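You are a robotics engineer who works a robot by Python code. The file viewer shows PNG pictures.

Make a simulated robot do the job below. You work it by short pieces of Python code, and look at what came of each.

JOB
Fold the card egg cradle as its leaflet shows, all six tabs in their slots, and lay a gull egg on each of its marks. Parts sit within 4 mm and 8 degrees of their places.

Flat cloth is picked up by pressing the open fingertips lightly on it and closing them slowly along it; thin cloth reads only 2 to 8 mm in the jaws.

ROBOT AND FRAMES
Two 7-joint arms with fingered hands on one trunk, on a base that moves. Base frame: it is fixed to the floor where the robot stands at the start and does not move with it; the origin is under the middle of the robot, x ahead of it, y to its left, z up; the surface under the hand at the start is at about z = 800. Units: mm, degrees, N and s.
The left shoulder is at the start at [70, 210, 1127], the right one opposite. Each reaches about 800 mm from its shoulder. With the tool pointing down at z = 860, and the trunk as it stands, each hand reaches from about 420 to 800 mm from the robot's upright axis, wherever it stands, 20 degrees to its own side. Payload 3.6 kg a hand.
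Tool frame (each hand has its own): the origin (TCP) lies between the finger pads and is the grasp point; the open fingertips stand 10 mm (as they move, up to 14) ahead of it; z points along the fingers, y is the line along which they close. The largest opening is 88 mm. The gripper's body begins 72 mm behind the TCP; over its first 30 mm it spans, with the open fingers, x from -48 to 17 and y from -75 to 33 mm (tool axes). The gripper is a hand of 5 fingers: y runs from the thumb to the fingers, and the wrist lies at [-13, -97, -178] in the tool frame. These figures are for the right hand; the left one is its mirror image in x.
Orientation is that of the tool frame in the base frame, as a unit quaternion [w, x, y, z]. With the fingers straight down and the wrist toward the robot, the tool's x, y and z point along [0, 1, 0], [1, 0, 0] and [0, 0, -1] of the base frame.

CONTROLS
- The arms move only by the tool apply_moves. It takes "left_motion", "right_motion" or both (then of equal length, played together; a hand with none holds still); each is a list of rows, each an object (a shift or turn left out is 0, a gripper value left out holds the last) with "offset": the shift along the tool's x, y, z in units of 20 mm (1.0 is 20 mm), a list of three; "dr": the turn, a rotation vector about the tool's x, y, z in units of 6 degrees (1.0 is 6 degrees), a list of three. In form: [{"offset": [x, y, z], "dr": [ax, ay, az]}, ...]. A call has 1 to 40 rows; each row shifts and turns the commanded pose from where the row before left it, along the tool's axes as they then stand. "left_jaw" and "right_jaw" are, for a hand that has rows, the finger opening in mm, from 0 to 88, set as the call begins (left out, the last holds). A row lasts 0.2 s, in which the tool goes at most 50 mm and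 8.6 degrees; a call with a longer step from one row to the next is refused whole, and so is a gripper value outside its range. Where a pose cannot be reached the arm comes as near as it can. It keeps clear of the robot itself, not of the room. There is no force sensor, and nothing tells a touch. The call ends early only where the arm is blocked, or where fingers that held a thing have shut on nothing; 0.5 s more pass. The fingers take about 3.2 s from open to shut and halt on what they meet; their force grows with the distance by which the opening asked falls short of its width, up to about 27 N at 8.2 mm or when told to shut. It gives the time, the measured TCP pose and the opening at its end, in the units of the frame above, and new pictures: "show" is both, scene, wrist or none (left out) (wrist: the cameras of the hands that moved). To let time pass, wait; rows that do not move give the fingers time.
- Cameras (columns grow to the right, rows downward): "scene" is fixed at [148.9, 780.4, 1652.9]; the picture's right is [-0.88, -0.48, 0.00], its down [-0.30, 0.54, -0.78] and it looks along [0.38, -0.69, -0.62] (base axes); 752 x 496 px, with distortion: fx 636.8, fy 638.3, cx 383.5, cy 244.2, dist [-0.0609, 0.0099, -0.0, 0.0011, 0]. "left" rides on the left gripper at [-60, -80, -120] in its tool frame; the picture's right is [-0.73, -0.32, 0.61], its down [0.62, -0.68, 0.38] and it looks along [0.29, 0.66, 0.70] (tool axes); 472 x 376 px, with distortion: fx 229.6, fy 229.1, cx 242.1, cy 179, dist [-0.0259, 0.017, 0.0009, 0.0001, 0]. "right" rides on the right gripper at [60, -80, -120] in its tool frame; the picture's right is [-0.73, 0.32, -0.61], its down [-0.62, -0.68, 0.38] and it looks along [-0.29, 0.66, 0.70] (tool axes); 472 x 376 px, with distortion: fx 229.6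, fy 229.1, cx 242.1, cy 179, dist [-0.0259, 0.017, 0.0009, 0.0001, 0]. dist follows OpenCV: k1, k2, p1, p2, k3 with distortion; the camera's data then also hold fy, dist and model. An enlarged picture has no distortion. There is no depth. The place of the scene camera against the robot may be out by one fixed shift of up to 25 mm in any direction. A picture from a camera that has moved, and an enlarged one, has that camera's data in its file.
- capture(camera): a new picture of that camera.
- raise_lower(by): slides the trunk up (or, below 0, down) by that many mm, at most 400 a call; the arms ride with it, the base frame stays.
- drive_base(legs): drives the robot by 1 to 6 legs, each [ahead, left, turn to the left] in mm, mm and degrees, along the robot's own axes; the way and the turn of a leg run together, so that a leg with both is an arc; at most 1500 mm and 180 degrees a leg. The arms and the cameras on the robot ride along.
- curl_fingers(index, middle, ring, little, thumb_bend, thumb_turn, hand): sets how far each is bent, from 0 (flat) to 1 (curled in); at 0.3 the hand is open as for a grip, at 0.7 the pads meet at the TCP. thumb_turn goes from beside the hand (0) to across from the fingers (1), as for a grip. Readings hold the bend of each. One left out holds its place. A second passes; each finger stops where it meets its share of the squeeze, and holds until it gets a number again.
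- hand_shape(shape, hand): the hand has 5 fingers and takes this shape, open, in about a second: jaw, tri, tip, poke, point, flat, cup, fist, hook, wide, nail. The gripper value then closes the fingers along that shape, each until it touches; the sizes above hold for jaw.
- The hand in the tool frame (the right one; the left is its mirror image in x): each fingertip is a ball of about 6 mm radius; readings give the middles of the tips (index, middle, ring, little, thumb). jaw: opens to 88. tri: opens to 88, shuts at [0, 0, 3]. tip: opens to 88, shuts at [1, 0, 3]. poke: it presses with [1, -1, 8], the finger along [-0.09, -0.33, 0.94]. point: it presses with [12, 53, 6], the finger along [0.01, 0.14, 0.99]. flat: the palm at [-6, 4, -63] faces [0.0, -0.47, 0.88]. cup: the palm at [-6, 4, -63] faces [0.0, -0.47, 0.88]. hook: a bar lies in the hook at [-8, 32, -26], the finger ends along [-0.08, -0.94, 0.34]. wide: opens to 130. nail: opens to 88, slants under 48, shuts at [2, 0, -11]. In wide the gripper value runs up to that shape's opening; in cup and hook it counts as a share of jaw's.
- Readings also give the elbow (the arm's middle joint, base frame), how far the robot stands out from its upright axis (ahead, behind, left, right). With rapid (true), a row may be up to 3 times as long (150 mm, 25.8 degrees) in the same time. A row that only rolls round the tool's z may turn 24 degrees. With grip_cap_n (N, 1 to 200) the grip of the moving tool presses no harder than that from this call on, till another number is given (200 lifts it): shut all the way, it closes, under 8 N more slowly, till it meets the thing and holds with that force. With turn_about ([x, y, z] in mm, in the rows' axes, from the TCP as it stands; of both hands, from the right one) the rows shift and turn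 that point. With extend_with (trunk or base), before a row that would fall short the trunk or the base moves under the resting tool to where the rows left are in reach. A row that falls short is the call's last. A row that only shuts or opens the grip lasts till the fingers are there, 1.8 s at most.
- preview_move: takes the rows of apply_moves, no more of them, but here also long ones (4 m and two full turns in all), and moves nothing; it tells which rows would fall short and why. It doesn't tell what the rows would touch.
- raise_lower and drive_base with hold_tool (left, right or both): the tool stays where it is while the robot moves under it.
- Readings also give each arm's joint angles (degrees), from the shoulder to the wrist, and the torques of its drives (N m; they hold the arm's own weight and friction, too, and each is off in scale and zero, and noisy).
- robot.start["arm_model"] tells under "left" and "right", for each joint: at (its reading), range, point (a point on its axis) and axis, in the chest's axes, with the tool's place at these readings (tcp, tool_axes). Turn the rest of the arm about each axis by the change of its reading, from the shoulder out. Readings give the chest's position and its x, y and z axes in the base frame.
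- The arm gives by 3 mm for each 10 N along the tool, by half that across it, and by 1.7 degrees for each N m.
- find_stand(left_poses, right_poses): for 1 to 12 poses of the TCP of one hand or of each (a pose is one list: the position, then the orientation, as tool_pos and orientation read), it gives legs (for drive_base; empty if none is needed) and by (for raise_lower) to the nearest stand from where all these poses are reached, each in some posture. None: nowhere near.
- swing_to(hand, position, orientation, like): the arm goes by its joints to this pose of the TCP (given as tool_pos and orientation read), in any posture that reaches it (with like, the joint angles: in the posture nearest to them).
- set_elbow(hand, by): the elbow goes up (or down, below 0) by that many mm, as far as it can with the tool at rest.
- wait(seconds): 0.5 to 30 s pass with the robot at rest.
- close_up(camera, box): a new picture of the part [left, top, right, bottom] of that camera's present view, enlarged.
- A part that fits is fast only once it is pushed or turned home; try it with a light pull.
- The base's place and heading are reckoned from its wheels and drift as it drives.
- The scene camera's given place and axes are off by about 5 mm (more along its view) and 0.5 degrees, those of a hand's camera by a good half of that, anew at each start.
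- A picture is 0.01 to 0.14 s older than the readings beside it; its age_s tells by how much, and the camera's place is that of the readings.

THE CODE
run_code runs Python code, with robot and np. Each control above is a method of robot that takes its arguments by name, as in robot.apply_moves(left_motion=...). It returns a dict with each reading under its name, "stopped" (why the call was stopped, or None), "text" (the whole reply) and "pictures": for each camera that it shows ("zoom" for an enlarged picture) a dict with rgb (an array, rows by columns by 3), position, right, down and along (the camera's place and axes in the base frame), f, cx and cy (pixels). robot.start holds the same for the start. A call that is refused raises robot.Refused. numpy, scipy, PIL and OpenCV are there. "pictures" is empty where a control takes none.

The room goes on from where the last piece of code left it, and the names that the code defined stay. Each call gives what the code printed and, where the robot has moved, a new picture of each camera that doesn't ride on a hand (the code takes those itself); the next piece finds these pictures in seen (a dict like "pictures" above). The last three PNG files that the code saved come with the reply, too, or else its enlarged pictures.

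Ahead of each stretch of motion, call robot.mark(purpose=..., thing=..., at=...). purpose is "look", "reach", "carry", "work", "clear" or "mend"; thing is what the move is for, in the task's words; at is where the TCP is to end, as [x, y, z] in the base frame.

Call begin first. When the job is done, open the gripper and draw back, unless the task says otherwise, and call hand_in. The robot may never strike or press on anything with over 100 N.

Request:
begin()

```text
The code runs in /workdir/runs/start0.
time: 0.0
left_tool_pos: [520.3, 251.6, 1118.6]
left_orientation: [0.0, 0.707, 0.708, -0.001]
left_gripper_width: 87.7
left_shape: jaw
left_bend: [0.3, 0.3, 0.3, 0.3, 0.3, 0.97]
left_fingertips: [[-5.0, 49.3, 1.9], [9.8, 50.3, 3.2], [23.4, 49.8, 0.1], [36.0, 47.7, -16.3], [-0.1, -49.3, 1.3]]
left_joint angles: [-23.2, 131.9, 35.9, 109.4, 100.5, -55.4, 48.6]
left_joint torques: [9.54, 5.67, 4.97, -3.45, -0.23, 0.39, -0.05]
left_elbow: [175.4, 428.8, 1316.9]
right_tool_pos: [568.3, -131.0, 1101.8]
right_orientation: [0.0, 0.707, 0.707, 0.0]
right_gripper_width: 87.7
right_shape: jaw
right_bend: [0.3, 0.3, 0.3, 0.3, 0.3, 0.97]
right_fingertips: [[5.2, 49.0, 1.4], [-9.2, 50.3, 2.5], [-23.8, 50.2, 0.1], [-36.8, 48.6, -15.6], [-0.8, -50.3, 1.5]]
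right_joint angles: [112.7, 39.2, -92.0, 99.3, 77.0, -80.9, 61.4]
right_joint torques: [13.63, -1.75, 6.24, -0.41, -0.42, 0.31, 0.09]
right_elbow: [306.0, -381.9, 1223.6]
trunk travel left (down, up): [-662.0, 278.0]
robot x, y, heading: [-3.5, 0.1, 0.1]
stands out: [632.0, 267.0, 507.0, 446.0]
chest position: [4.6, -0.0, 1127.5]
chest axes: [[1.0, 0.0, -0.0028], [0.0, 1.0, -0.0004], [0.0028, 0.0004, 1.0]]
at 0 s; pictures: scene
```

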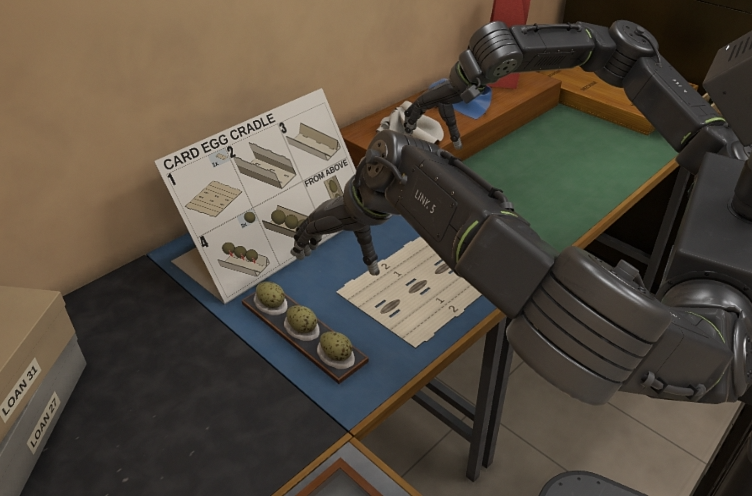

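```python
from PIL import Image
import json
def save(p,name):
    Image.fromarray(p['rgb']).save(name)
r=robot.close_up(camera='scene',box=[150,85,380,305]); save(r['pictures']['zoom'],'a.png')
print(r['text'])
r=robot.capture(camera='left'); print(r['text']); L0=r['pictures']['left']; save(L0,'b.png')
r=robot.capture(camera='right'); R0=r['pictures']['right'];save(R0,'c.png')
print({k:v for k,v in L0.items() if k!='rgb'})
print(robot.start.keys())
print(robot.start['arm_model'])
```

```text
2.24 times; it has an f, cx and cy of its own
taken
{'position': array([ 438.6,  192.5, 1239.2]), 'right': array([-0.3212, -0.7266, -0.6073]), 'down': array([-0.6833,  0.6218, -0.3826]), 'along': array([ 0.6556,  0.292 , -0.6963]), 'f': 229.6, 'cx': 242.1, 'cy': 179.0, 'fy': 229.1, 'dist': array([-0.0259,  0.017 ,  0.0009,  0.0001,  0.    ]), 'model': 'radial', 'age_s': 0.024}
dict_keys(['stopped', 'text', 'time', 'left_tool_pos', 'left_orientation', 'left_gripper_width', 'left_shape', 'left_bend', 'left_fingertips', 'left_joint angles', 'left_joint torques', 'left_elbow', 'right_tool_pos', 'right_orientation', 'right_gripper_width', 'right_shape', 'right_bend', 'right_fingertips', 'right_joint angles', 'right_joint torques', 'right_elbow', 'trunk travel left (down, up)', 'robot x, y, heading', 'stands out', 'chest position', 'chest axes', 'pictures', 'arm_model'])
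{'left': {'at': [-23.16, 131.88, 35.94, 109.37, 100.55, -55.37, 48.61], 'range': [[-66.0, 170.0], [-23.0, 147.0], [-147.0, 147.0], [2.0, 144.0], [-164.0, 164.0], [-81.0, 81.0], [-172.0, 172.0]], 'point': [[66.9, 142.0, 0.4], [66.9, 209.9, 0.4], [90.9, 278.4, 57.0], [173.6, 426.8, 191.5], [262.0, 386.0, 197.8], [416.0, 263.9, 173.4], [449.3, 263.9, 129.7]], 'axis': [[0.0, -1.0, -0.0004], [0.9205, 0.0001, -0.3907], [-0.2608, -0.7443, -0.6148], [0.3049, 0.5407, -0.784], [-0.7776, 0.6166, 0.1229], [-0.5964, -0.6615, -0.4547], [-0.6057, -0.0008, 0.7957]], 'slides': [False, False, False, False, False, False, False], 'tcp': [513.8, 251.5, -3.9], 'tool_axes': [[-0.0008, 1.0, 0.0004], [1.0, 0.0008, 0.0049], [0.0049, 0.0004, -1.0]]}, 'right': {'at': [112.7, 39.22, -92.02, 99.3, 77.02, -80.94, 61.4], 'range': [[-66.0, 170.0], [-23.0, 147.0], [-147.0, 147.0], [2.0, 144.0], [-164.0, 164.0], [-81.0, 81.0], [-172.0, 172.0]], 'point': [[66.9, -142.8, 0.3], [66.9, -210.7, 0.3], [132.6, -268.9, 27.9], [303.2, -382.2, 98.7], [370.6, -316.0, 123.4], [464.2, -144.4, 155.5], [497.6, -144.5, 111.7]], 'axis': [[0.0, -1.0, -0.0004], [0.3884, 0.0003, -0.9215], [0.7139, -0.6324, 0.3007], [-0.3676, 0.027, 0.9296], [0.4728, 0.8662, 0.1618], [0.6978, -0.4802, 0.5316], [0.6058, -0.0004, -0.7956]], 'slides': [False, False, False, False, False, False, False], 'tcp': [562.0, -131.9, -21.9], 'tool_axes': [[0.0016, 1.0, 0.0007], [1.0, -0.0016, 0.0051], [0.0051, 0.0007, -1.0]]}}
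at 0 s; pictures: a.png, b.png, c.png
```

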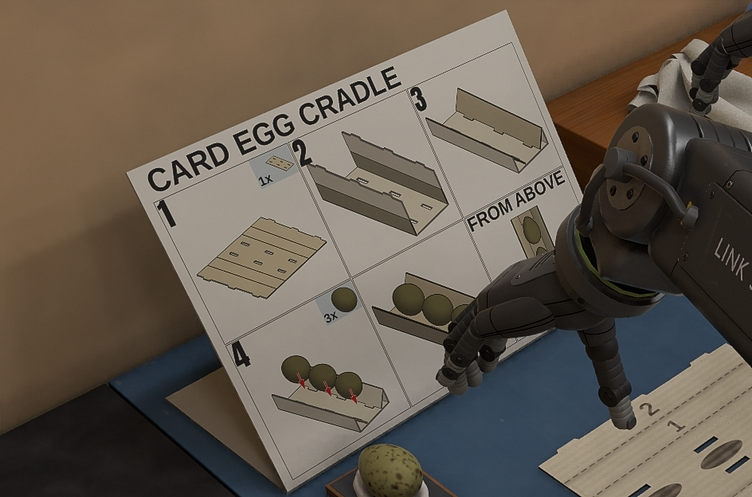

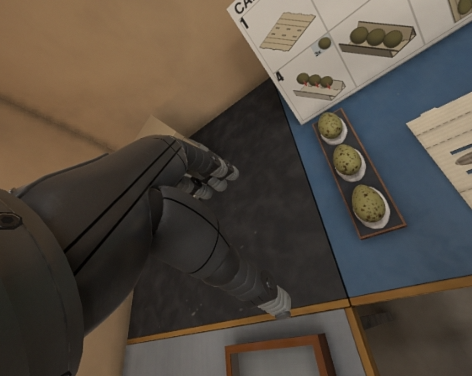

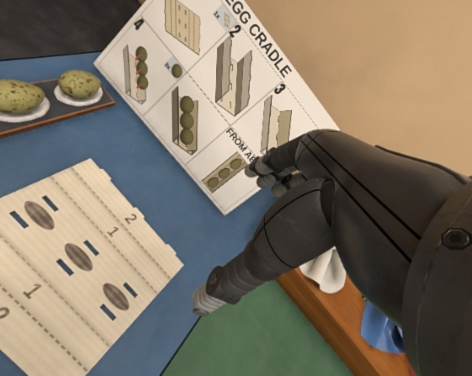

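```python
r=robot.close_up(camera='scene',box=[220,115,345,197]); save(r['pictures']['zoom'],'a.png')
r=robot.close_up(camera='right',box=[150,20,330,210]); save(r['pictures']['zoom'],'b.png')
r=robot.close_up(camera='right',box=[0,140,240,376]); save(r['pictures']['zoom'],'c.png')
```

```text
at 0 s; pictures: a.png, b.png, c.png
```

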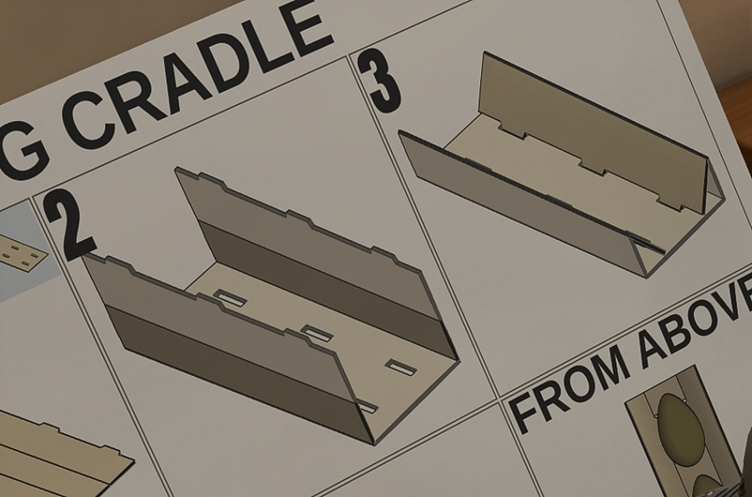

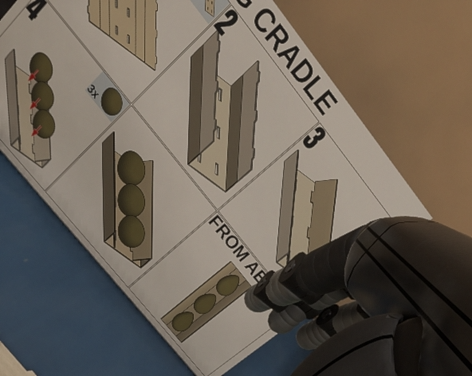

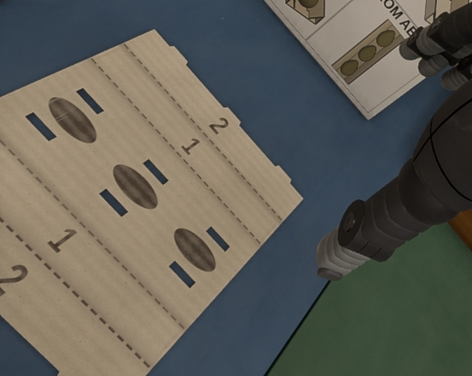

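```python
r=robot.close_up(camera='scene',box=[330,230,510,355]); Zc=r['pictures']['zoom']; save(Zc,'a.png')
r=robot.close_up(camera='scene',box=[235,270,385,390]); Ze=r['pictures']['zoom']; save(Ze,'b.png')
r=robot.close_up(camera='right',box=[190,135,265,200]); save(r['pictures']['zoom'],'c.png')
print({k:v for k,v in Zc.items() if k!='rgb'})
S0=robot.start['pictures']['scene']
print({k:v for k,v in S0.items() if k!='rgb'})
```

```text
{'position': array([ 148.9,  780.4, 1652.9]), 'right': array([-0.8759, -0.4826,  0.    ]), 'down': array([-0.2997,  0.5439, -0.7838]), 'along': array([ 0.3783, -0.6865, -0.621 ]), 'f': 2528.9, 'cx': 230.4, 'cy': 56.4, 'age_s': 0.041}
{'position': array([ 148.9,  780.4, 1652.9]), 'right': array([-0.8759, -0.4826,  0.    ]), 'down': array([-0.2997,  0.5439, -0.7838]), 'along': array([ 0.3783, -0.6865, -0.621 ]), 'f': 636.8, 'cx': 383.5, 'cy': 244.2, 'fy': 638.3, 'dist': array([-0.0609,  0.0099, -0.    ,  0.0011,  0.    ]), 'model': 'radial', 'age_s': 0.041}
at 0 s; pictures: a.png, b.png, c.png
```

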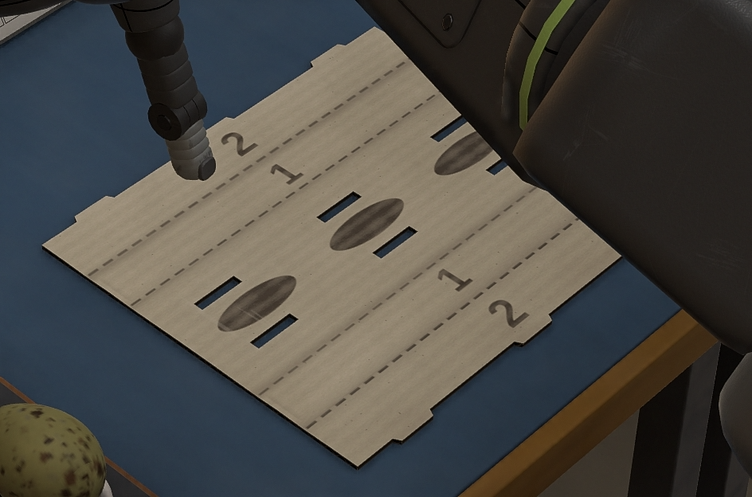

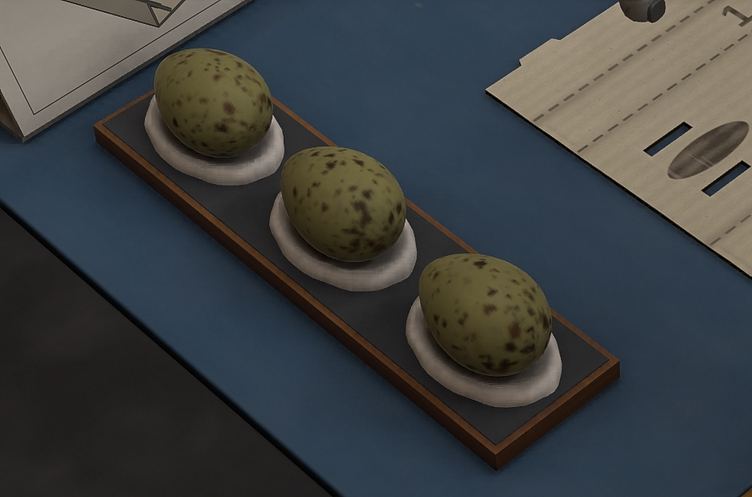

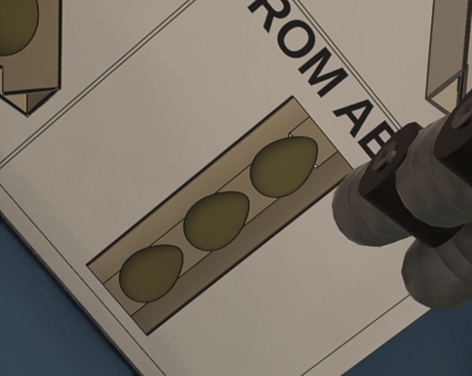

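```python
r=robot.close_up(camera='left',box=[330,0,425,75]); save(r['pictures']['zoom'],'a.png')
r=robot.close_up(camera='scene',box=[195,195,320,290]); save(r['pictures']['zoom'],'b.png')
r=robot.close_up(camera='scene',box=[275,110,355,170]); save(r['pictures']['zoom'],'c.png')
```

```text
at 0 s; pictures: a.png, b.png, c.png
```

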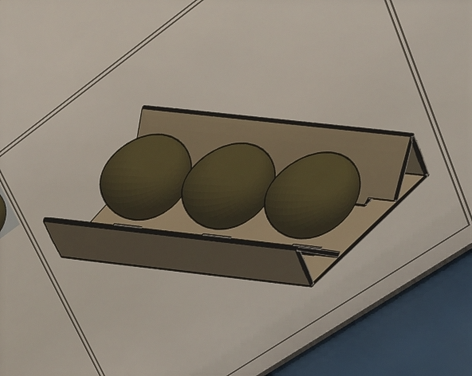

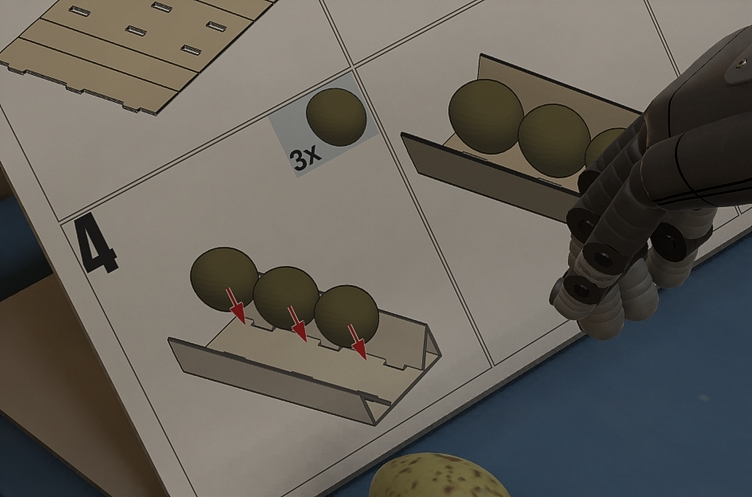

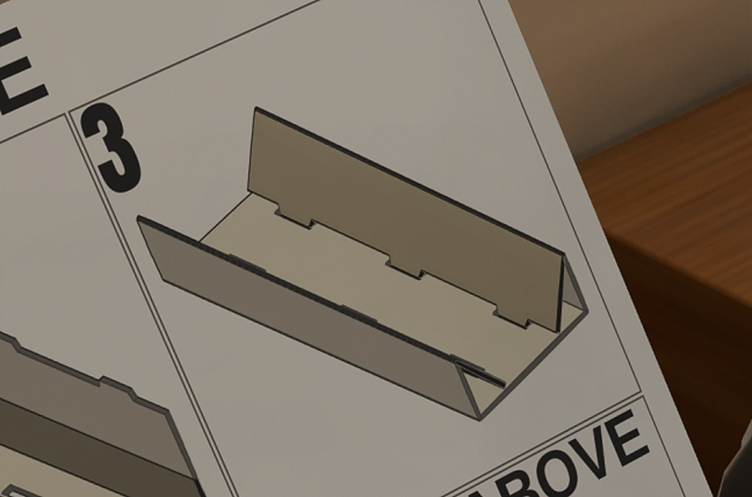

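```python
import cv2
from scipy.spatial.transform import Rotation as Rot
def ray(p,u,v):
    f=p['f']; fy=p.get('fy',f)
    if 'dist' in p and p['dist'] is not None:
        K=np.array([[f,0,p['cx']],[0,fy,p['cy']],[0,0,1]])
        x,y=cv2.undistortPoints(np.array([[[u,v]]],float),K,np.array(p['dist'],float))[0,0]
    else:
        x,y=(u-p['cx'])/f,(v-p['cy'])/fy
    d=np.array(p['along'])+x*np.array(p['right'])+y*np.array(p['down'])
    return np.array(p['position'],float),d/np.linalg.norm(d)
def onz(p,u,v,z):
    o,d=ray(p,u,v); return o+d*(z-o[2])/d[2]
def proj(p,P):
    P=np.atleast_2d(np.array(P,float))-np.array(p['position'])
    x=P@np.array(p['right']); y=P@np.array(p['down']); z=P@np.array(p['along'])
    x=x/z;y=y/z
    if 'dist' in p and p['dist'] is not None:
        k1,k2,p1,p2,k3=p['dist']; r2=x*x+y*y; s=1+k1*r2+k2*r2**2+k3*r2**3
        x,y=x*s+2*p1*x*y+p2*(r2+2*x*x), y*s+p1*(r2+2*y*y)+2*p2*x*y
    return np.stack([p['f']*x+p['cx'],p.get('fy',p['f'])*y+p['cy']],1)
def tri(obs):
    A=np.zeros((3,3));b=np.zeros(3);rs=[]
    for p,u,v in obs:
        o,d=ray(p,u,v);M=np.eye(3)-np.outer(d,d);A+=M;b+=M@o;rs.append((o,M))
    X=np.linalg.solve(A,b)
    return X,[float(np.linalg.norm(M@(X-o))) for o,M in rs]
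def ortho(p,z,x0,x1,y0,y1,s=3):
    # top view: up = +x, left=+y
    xs=np.arange(x1,x0,-1/s); ys=np.arange(y1,y0,-1/s)
    X,Y=np.meshgrid(xs,ys,indexing='ij')
    uv=proj(p,np.stack([X.ravel(),Y.ravel(),np.full(X.size,z)],1)).astype(np.float32)
    im=cv2.remap(p['rgb'],uv[:,0].reshape(X.shape),uv[:,1].reshape(X.shape),cv2.INTER_CUBIC)
    return im
np.set_printoptions(precision=1,suppress=True)
r=robot.close_up(camera='right',box=[0,140,240,376]); Zr=r['pictures']['zoom']
r=robot.close_up(camera='left',box=[280,80,472,250]); Zl=r['pictures']['zoom']; save(Zl,'a.png')
print(tri([(Zc,42,245),(Zr,155,30)]))
print(tri([(Zc,256,303),(Zr,72,120)]))
print(tri([(Zc,367,224),(Zr,135,187)]))
for z in (800,):
    print(onz(Zc,42,245,z),onz(Zr,155,30,z),onz(Zc,358,465,z),onz(Zr,303,199,z))
```

```text
(array([677.1,  22.5, 810.3]), [5.027991528959487, 5.027991528959698])
(array([565.7,   8.8, 809.7]), [5.166786614261213, 5.166786614261195])
(array([545. , -67.7, 808.5]), [5.609956964573588, 5.609956964573557])
[677.6  14.7 800. ] [687.5  26.  800. ] [474.8  69.7 800. ] [ 622.5 -215.6  800. ]
at 0 s; pictures: a.png
```

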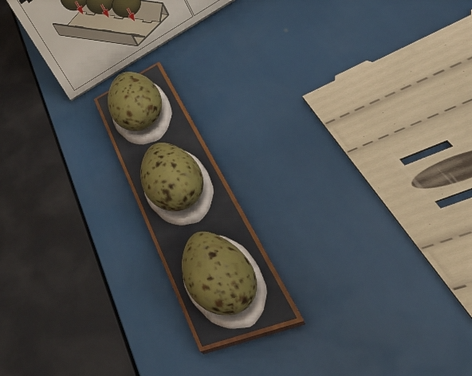

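```python
print(tri([(Zl,303,96),(Zr,155,30)]))
r=robot.close_up(camera='left',box=[392,85,472,215]); Zl2=r['pictures']['zoom']; 
r=robot.close_up(camera='right',box=[0,145,120,250]); Zr2=r['pictures']['zoom'];
def up(p,name,k=2):
    im=cv2.resize(p['rgb'],None,fx=k,fy=k,interpolation=cv2.INTER_CUBIC); Image.fromarray(im).save(name)
up(Zl2,'a.png');up(Zr2,'b.png')
print(Zl2['rgb'].shape,Zr2['rgb'].shape)
```

```text
(array([691.4,  27.7, 793.3]), [0.7090498246875975, 0.7090498246874605])
(376, 472, 3) (376, 472, 3)
at 0 s; pictures: a.png, b.png
```

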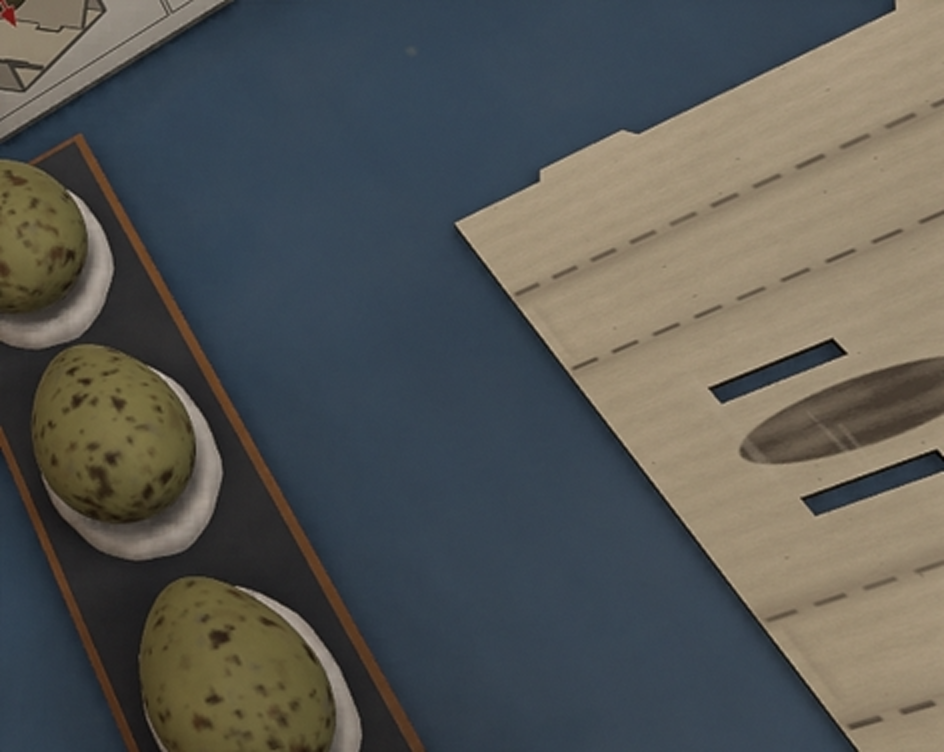

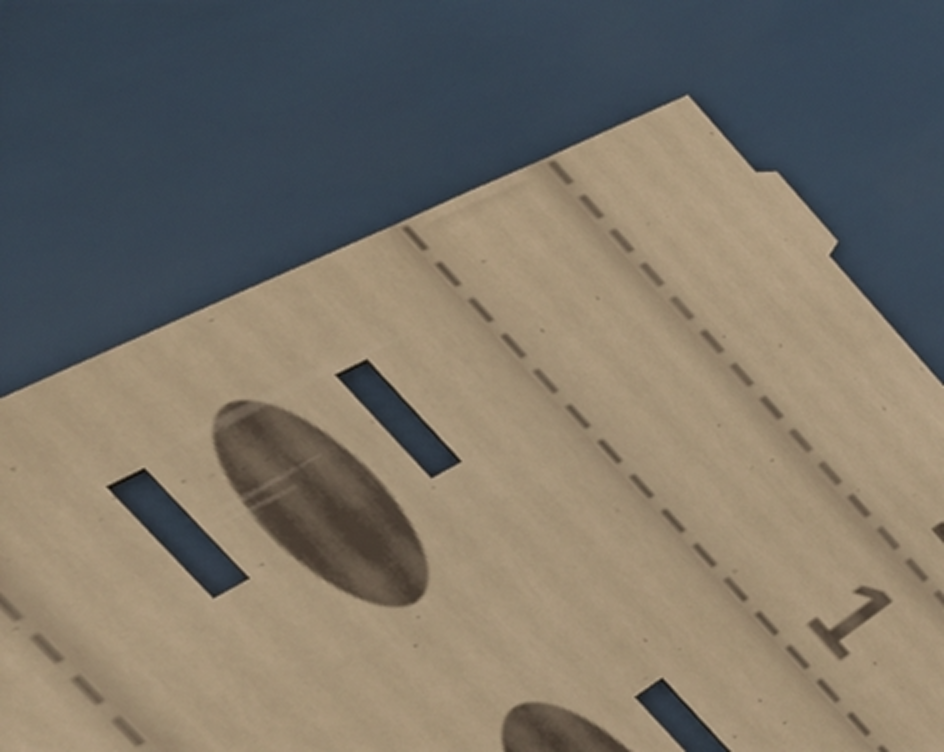

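```python
def h(u): return (u+0.5)/2-0.5
prs=[((456,223),(688,96)),((708,388),(367,360)),((721,404),(336,374)),((835,339),(461,461)),((847,353),(432,478)),((801,498),(145,468)),((815,516),(107,487)),((939,450),(249,578))]
for a,b in prs:
    print(tri([(Zl2,h(a[0]),h(a[1])),(Zr2,h(b[0]),h(b[1]))]))
Image.fromarray(ortho(Zr,795,400,720,-240,100,3)).save('a.png')
Image.fromarray(ortho(Zc,795,400,720,-240,100,3)).save('b.png')
```

```text
(array([690.7,  28.4, 795.1]), [0.6235483427368375, 0.623548342736834])
(array([601.7,  28.2, 795.2]), [0.6773640610304754, 0.6773640610306785])
(array([596.2,  29.8, 795.3]), [0.5467000043392042, 0.5467000043391826])
(array([594. ,   1.1, 795.9]), [0.3247324923038111, 0.32473249230404455])
(array([588.8,   2.6, 795.8]), [0.7341010965063567, 0.7341010965062018])
(array([564.4,  38.2, 795.7]), [0.5077299050196649, 0.5077299050192999])
(array([558.8,  39.8, 795.5]), [0.6581669087651824, 0.6581669087651897])
(array([556.8,  11.1, 796. ]), [0.34037261420899895, 0.34037261420895665])
at 0 s; pictures: a.png, b.png
```

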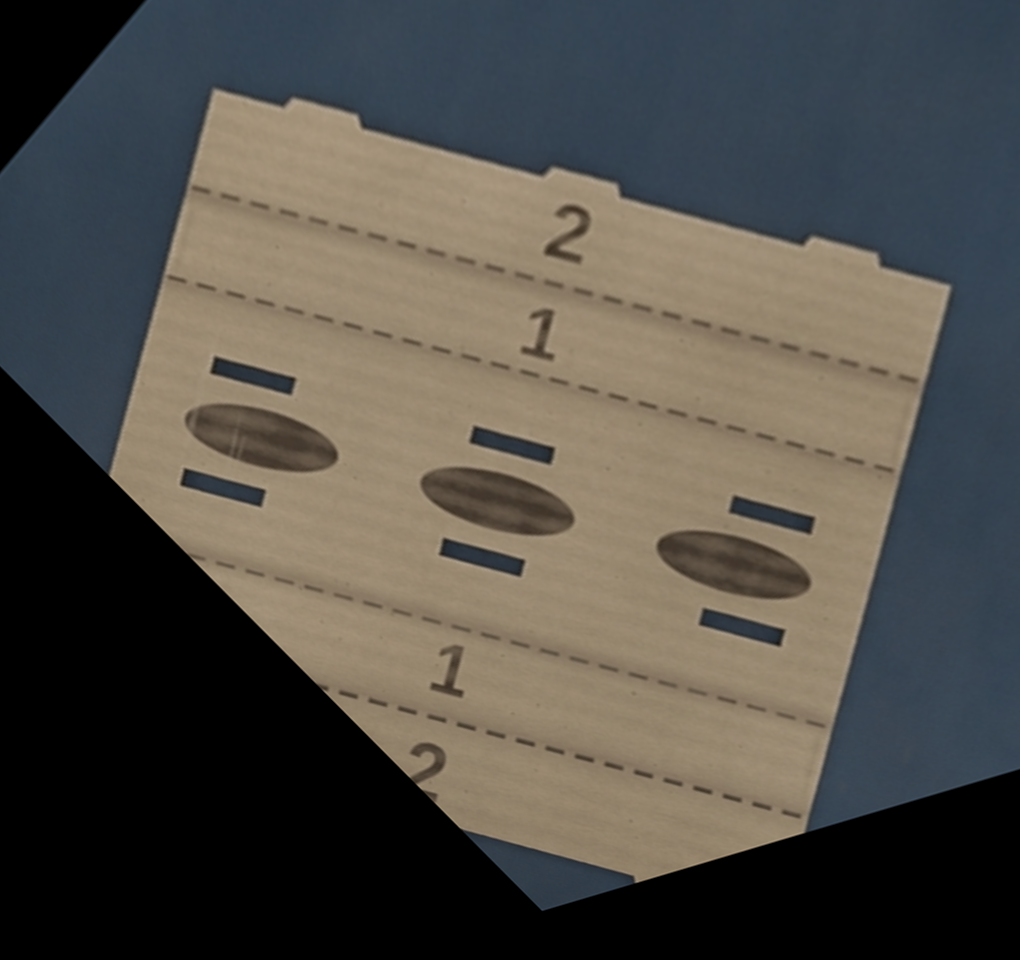

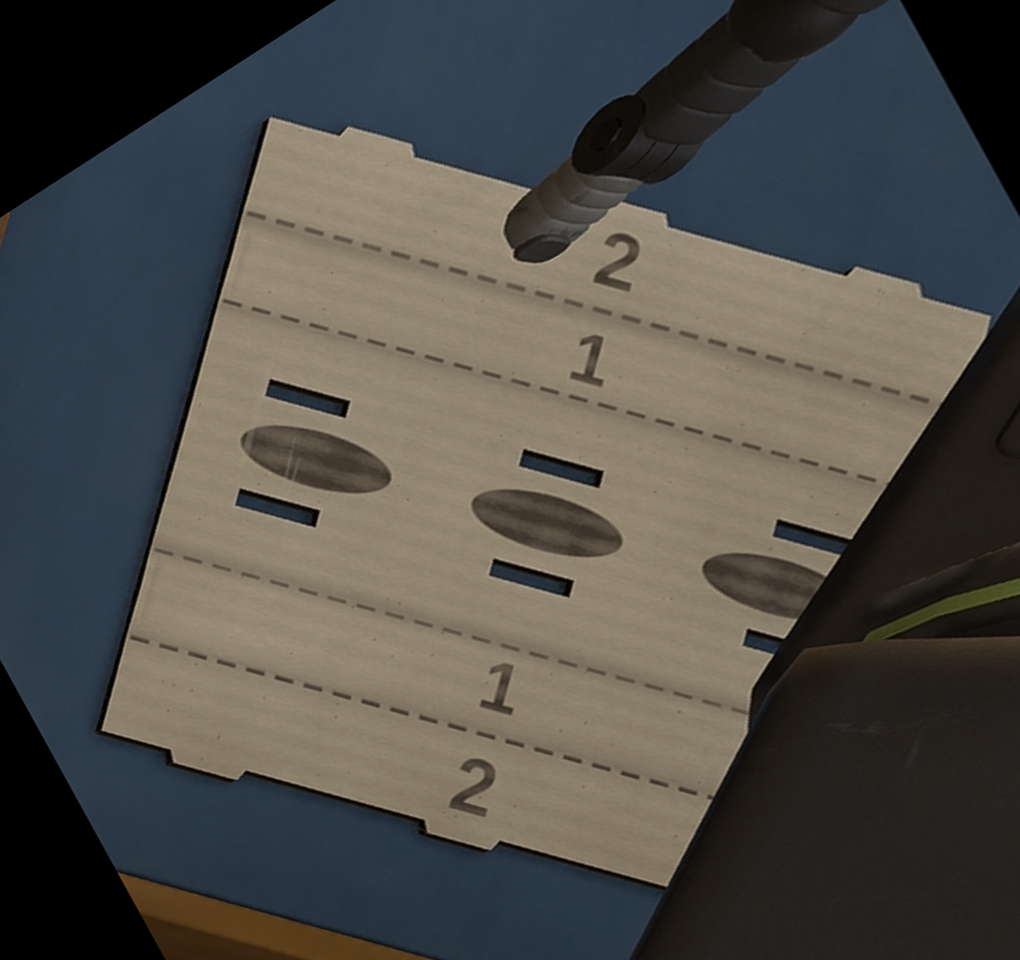

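```python
r=robot.close_up(camera='scene',box=[390,315,450,355]); Zk=r['pictures']['zoom']; save(Zk,'a.png');print(r['text'])
r=robot.close_up(camera='scene',box=[280,215,400,285]); Zf=r['pictures']['zoom']; save(Zf,'b.png');print(r['text'])
r=robot.close_up(camera='left',box=[170,130,260,210]); up(r['pictures']['zoom'],'c.png');print(r['text'])
```

```text
12.41 times; it has an f, cx and cy of its own
6.25 times; it has an f, cx and cy of its own
4.68 times; it has an f, cx and cy of its own
at 0 s; pictures: a.png, b.png, c.png
```

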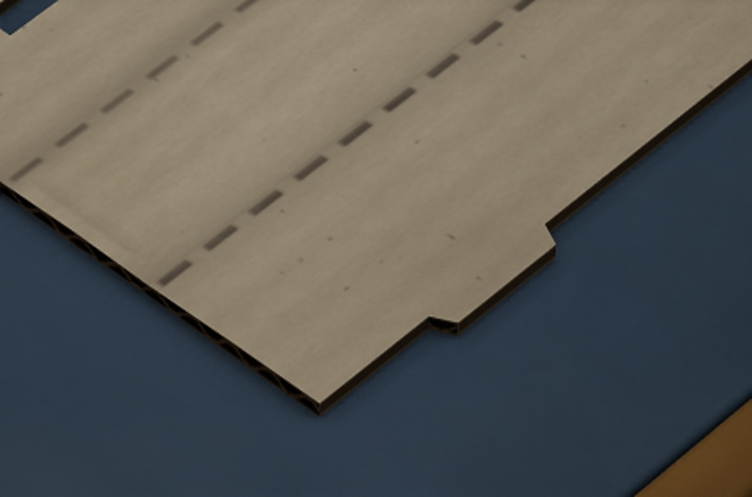

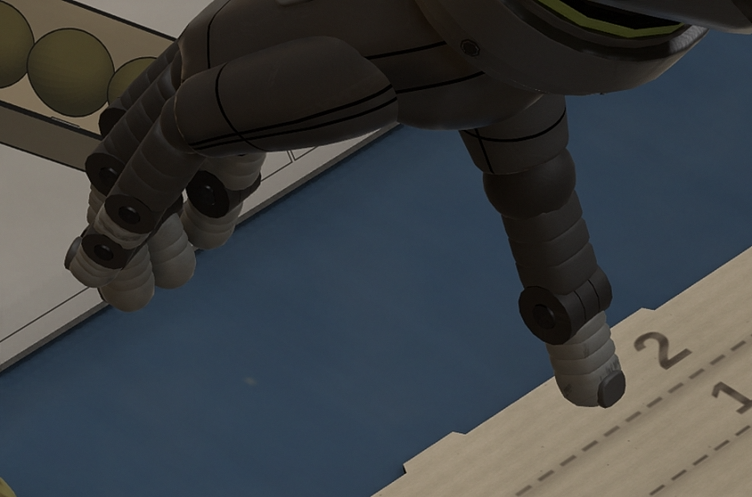

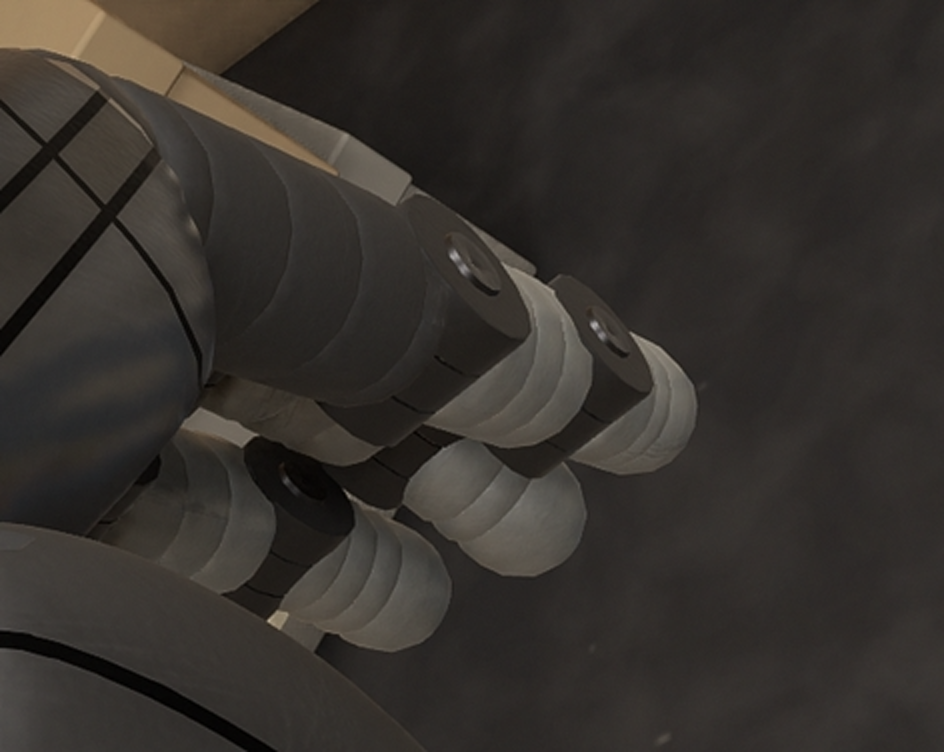

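```python
def ortho2(p,O,U,V,u0,u1,v0,v1,s=4,grid=None):
    us=np.arange(u1,u0,-1/s); vs=np.arange(v1,v0,-1/s)
    Vv,Uu=np.meshgrid(vs,us,indexing='ij')
    P=O+Uu.ravel()[:,None]*U+Vv.ravel()[:,None]*V
    uv=proj(p,P).astype(np.float32)
    return cv2.remap(p['rgb'],uv[:,0].reshape(Uu.shape),uv[:,1].reshape(Uu.shape),cv2.INTER_CUBIC)
def frame(yaw):
    a=np.radians(yaw); return np.array([-np.sin(a),np.cos(a),0]),np.array([np.cos(a),np.sin(a),0])
C=onz(Zr,135,187,795.5); print(C)
C=np.array([552.8,-65.8,795.5]); yaw=-15.0
U,V=frame(yaw)
im=ortho2(Zr,C,U,V,-140,140,-125,125,4); Image.fromarray(im).save('a.png')
r=robot.close_up(camera='right',box=[0,40,130,145]); Zr3=r['pictures']['zoom']; up(Zr3,'b.png')
r=robot.close_up(camera='left',box=[280,100,430,245]); Zl3=r['pictures']['zoom']; up(Zl3,'c.png')
```

```text
[552.4 -65.9 795.5]
at 0 s; pictures: a.png, b.png, c.png
```

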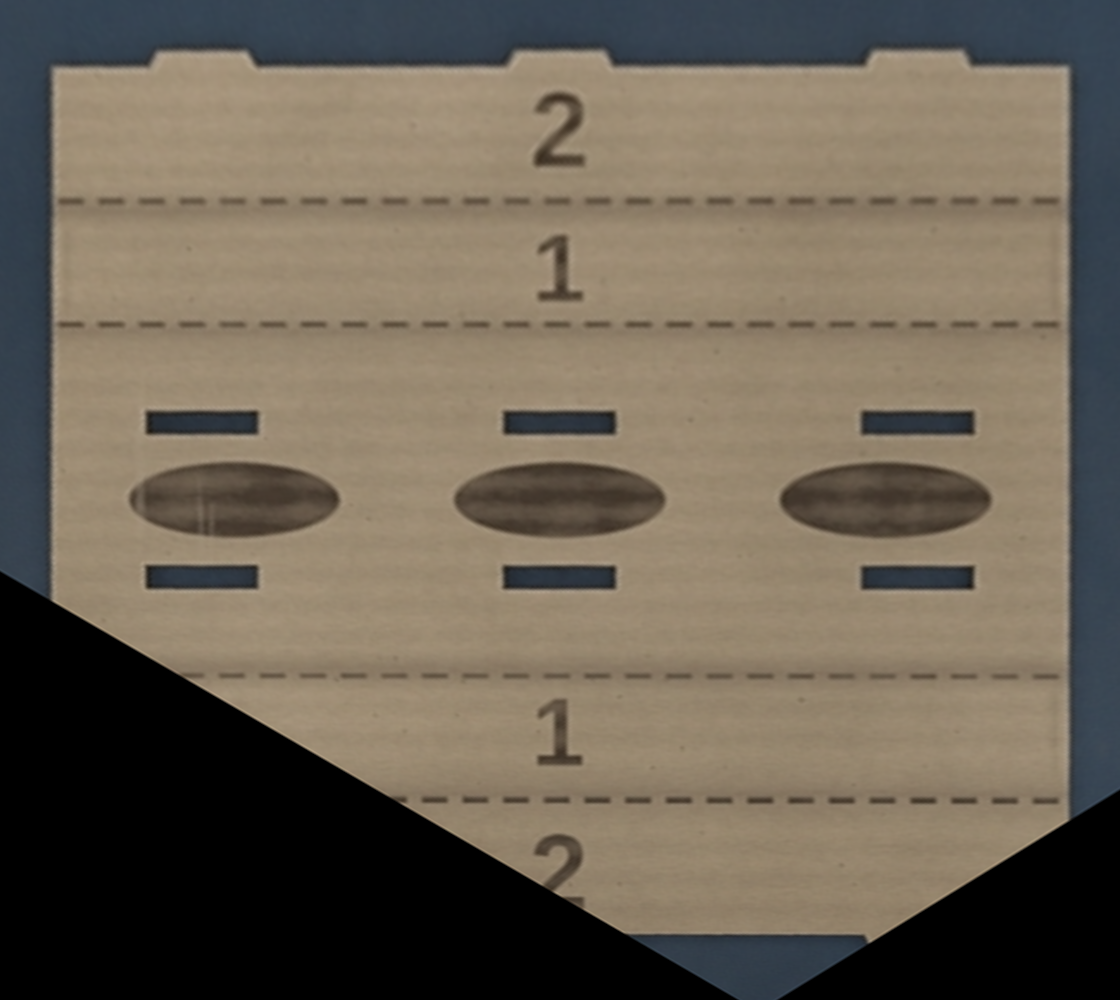

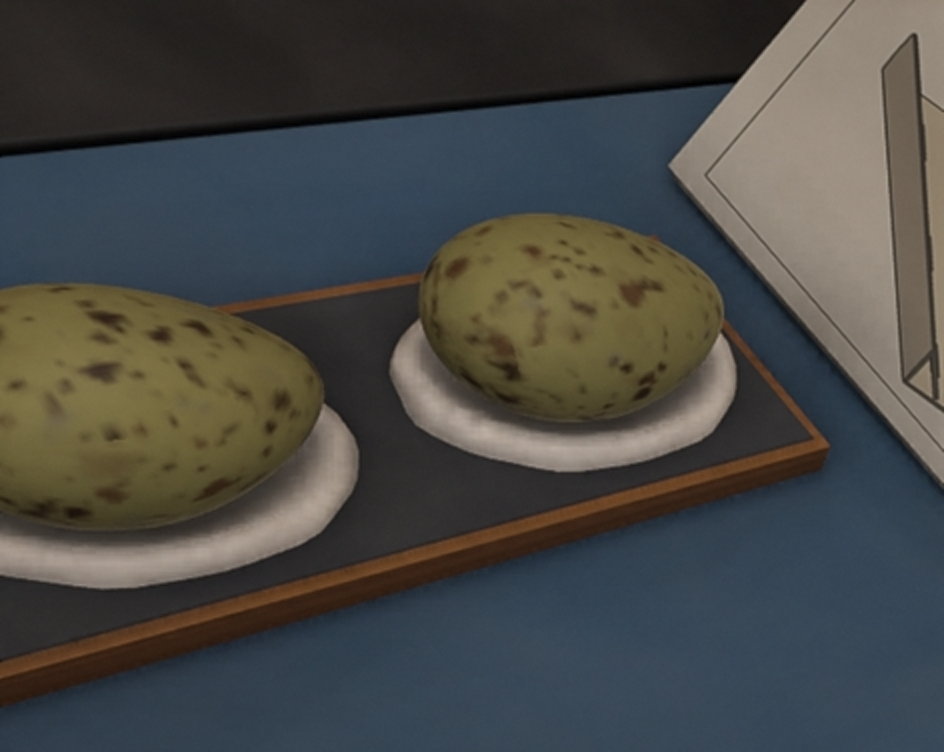

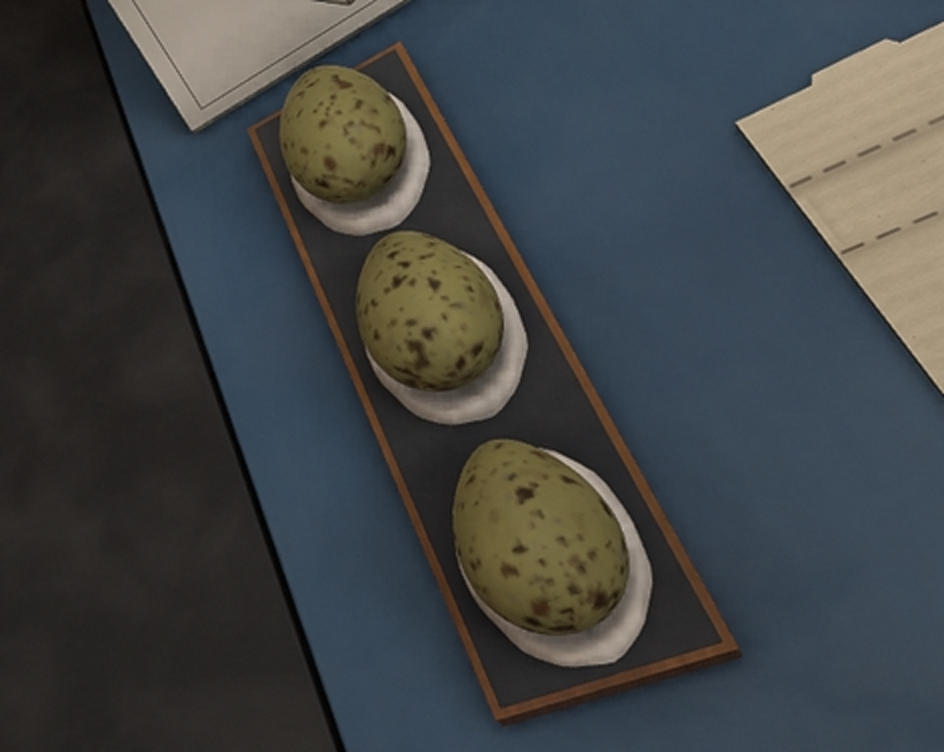

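```python
from scipy.optimize import least_squares
C=np.array([552.7,-65.9,795.5])
def cw(u,v,z=0): return C+u*U+v*V+np.array([0,0,z])
def wc(P):
    d=np.array(P)-C; return np.stack([d@U,d@V,d[...,2]],-1)
tr,_=tri([(Zl3,h(400),h(42)),(Zr3,h(829),h(446))]);print('tray far right',tr,_)
lf,_=tri([(Zl3,h(191),h(130)),(Zr3,h(668),h(165))]);print('leaflet corner',lf,_,wc(lf))
lr=onz(Zr,367,120,795);print('leaflet right',lr,wc(lr))
# scene pts from ortho image b (z=795, x=720-row/3,y=100-col/3)
def so(c,r): return proj(Zc,[720-r/3,100-c/3,795])[0]
obs=[(Zc,so(269,118),cw(127.1,108.4)),(Zk,(320,403),cw(127.1,-108.5)),(Zc,so(547,524),cw(0,0)),(Zc,so(316,459),cw(81.4,0)),(Zc,so(991,318),cw(-127.3,108.5)),
 (Ze,(23,136),lf)]
st=robot.start
def q2R(q): return Rot.from_quat([q[1],q[2],q[3],q[0]])
def tips(r,hand): return np.array(r[hand+'_tool_pos'])+q2R(r[hand+'_orientation']).apply(np.array(r[hand+'_fingertips']))
print(tips(st,'left'),tips(st,'right'))
def adj(p,x):
    q=dict(p);R=Rot.from_rotvec(np.radians(x[3:6]))
    q['position']=np.array(p['position'])+x[:3]
    for k in('right','down','along'): q[k]=R.apply(p[k])
    return q
def res(x):
    o=[]
    for p,uv,P in obs:
        o+=list((proj(adj(p,x),P)[0]-uv)/p['f']*1200/0.5)
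    return np.r_[o,x[:3]/15,x[3:]/0.5]
s=least_squares(res,np.zeros(6));print(np.round(s.x,2).tolist(),s.fun); SX=s.x
im=Zf['rgb'].copy()
for u,v in proj(adj(Zf,SX),tips(st,'left')): cv2.circle(im,(int(u),int(v)),int(6*Zf['f']/850),(255,0,0),1)
Image.fromarray(im).save('a.png')
r=robot.close_up(camera='scene',box=[385,85,505,165]); Zf2=r['pictures']['zoom']
im=Zf2['rgb'].copy()
for u,v in proj(adj(Zf2,SX),tips(st,'right')): cv2.circle(im,(int(u),int(v)),int(6*Zf['f']/1150),(255,0,0),1)
Image.fromarray(im).save('b.png')
```

```text
tray far right [817.4  78.8 802.3] [0.8348499809348264, 0.8348499809348702]
leaflet corner [865.4 167.2 796.4] [1.1907009467890572, 1.190700946789177] [306.1 241.7   0.9]
leaflet right [ 765.3 -247.9  795. ] [-120.8  252.4   -0.5]
[[ 569.6  246.7 1116.6]
 [ 570.6  261.5 1115.3]
 [ 570.1  275.1 1118.4]
 [ 568.   287.7 1134.8]
 [ 471.   251.4 1117.4]] [[ 617.3 -125.8 1100.4]
 [ 618.6 -140.2 1099.3]
 [ 618.5 -154.8 1101.7]
 [ 616.9 -167.8 1117.4]
 [ 518.  -131.8 1100.3]]
[-11.29, 30.0, 15.41, -0.06, -0.15, 0.56] [ 0.1 -0.9  0.1  0.  -0.2  0.3  0.3  0.4 -0.1 -0.2 -0.2  0.4 -0.8  2.
  1.  -0.1 -0.3  1.1]
at 0 s; pictures: a.png, b.png
```

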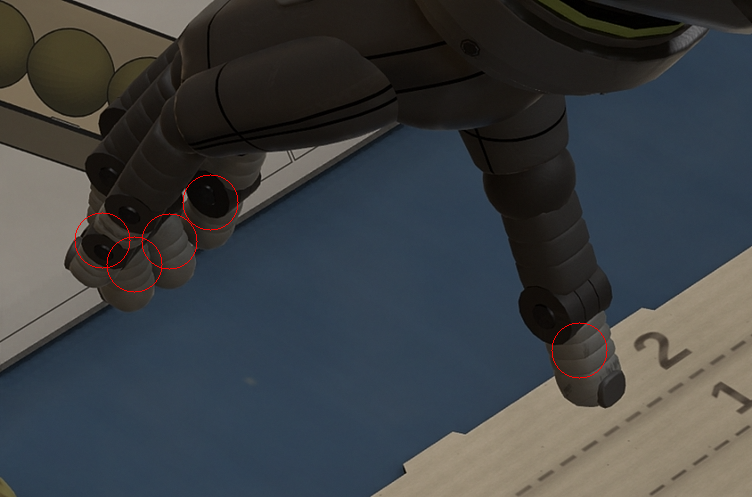

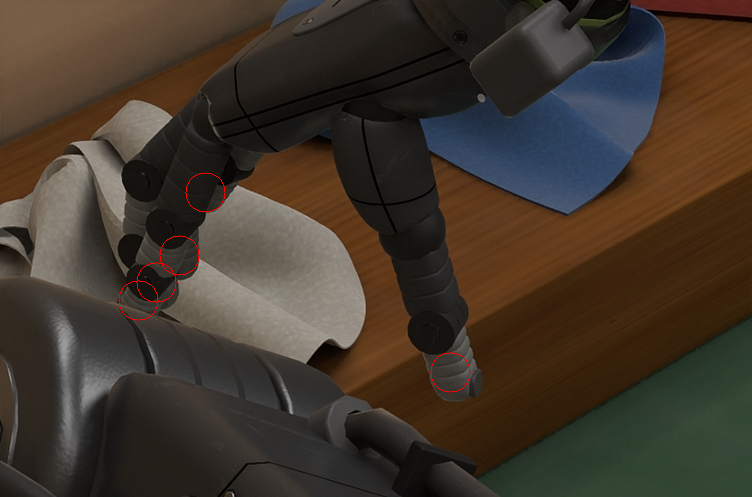

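```python
def drawtips(p,r,hand,k=2,im=None,rad=6):
    if im is None: im=cv2.resize(p['rgb'],None,fx=k,fy=k,interpolation=cv2.INTER_CUBIC)
    for P in tips(r,hand):
        d=P-np.array(p['position']);d/=np.linalg.norm(d)
        a=np.cross(d,[0,0,1.]);a/=np.linalg.norm(a);b=np.cross(d,a)
        t=np.linspace(0,2*np.pi,40)[:,None]
        uv=(proj(p,P+rad*(np.cos(t)*a+np.sin(t)*b))+0.5)*k-0.5
        cv2.polylines(im,[np.round(uv*16).astype(np.int32)],True,(255,0,0),1,cv2.LINE_AA,4)
    return im
r=robot.close_up(camera='left',box=[150,140,350,330]); Tl=r['pictures']['zoom']
Image.fromarray(drawtips(Tl,st,'left')).save('a.png')
r=robot.close_up(camera='right',box=[130,140,330,330]); Tr=r['pictures']['zoom']
Image.fromarray(drawtips(Tr,st,'right')).save('b.png')
```

```text
at 0 s; pictures: a.png, b.png
```

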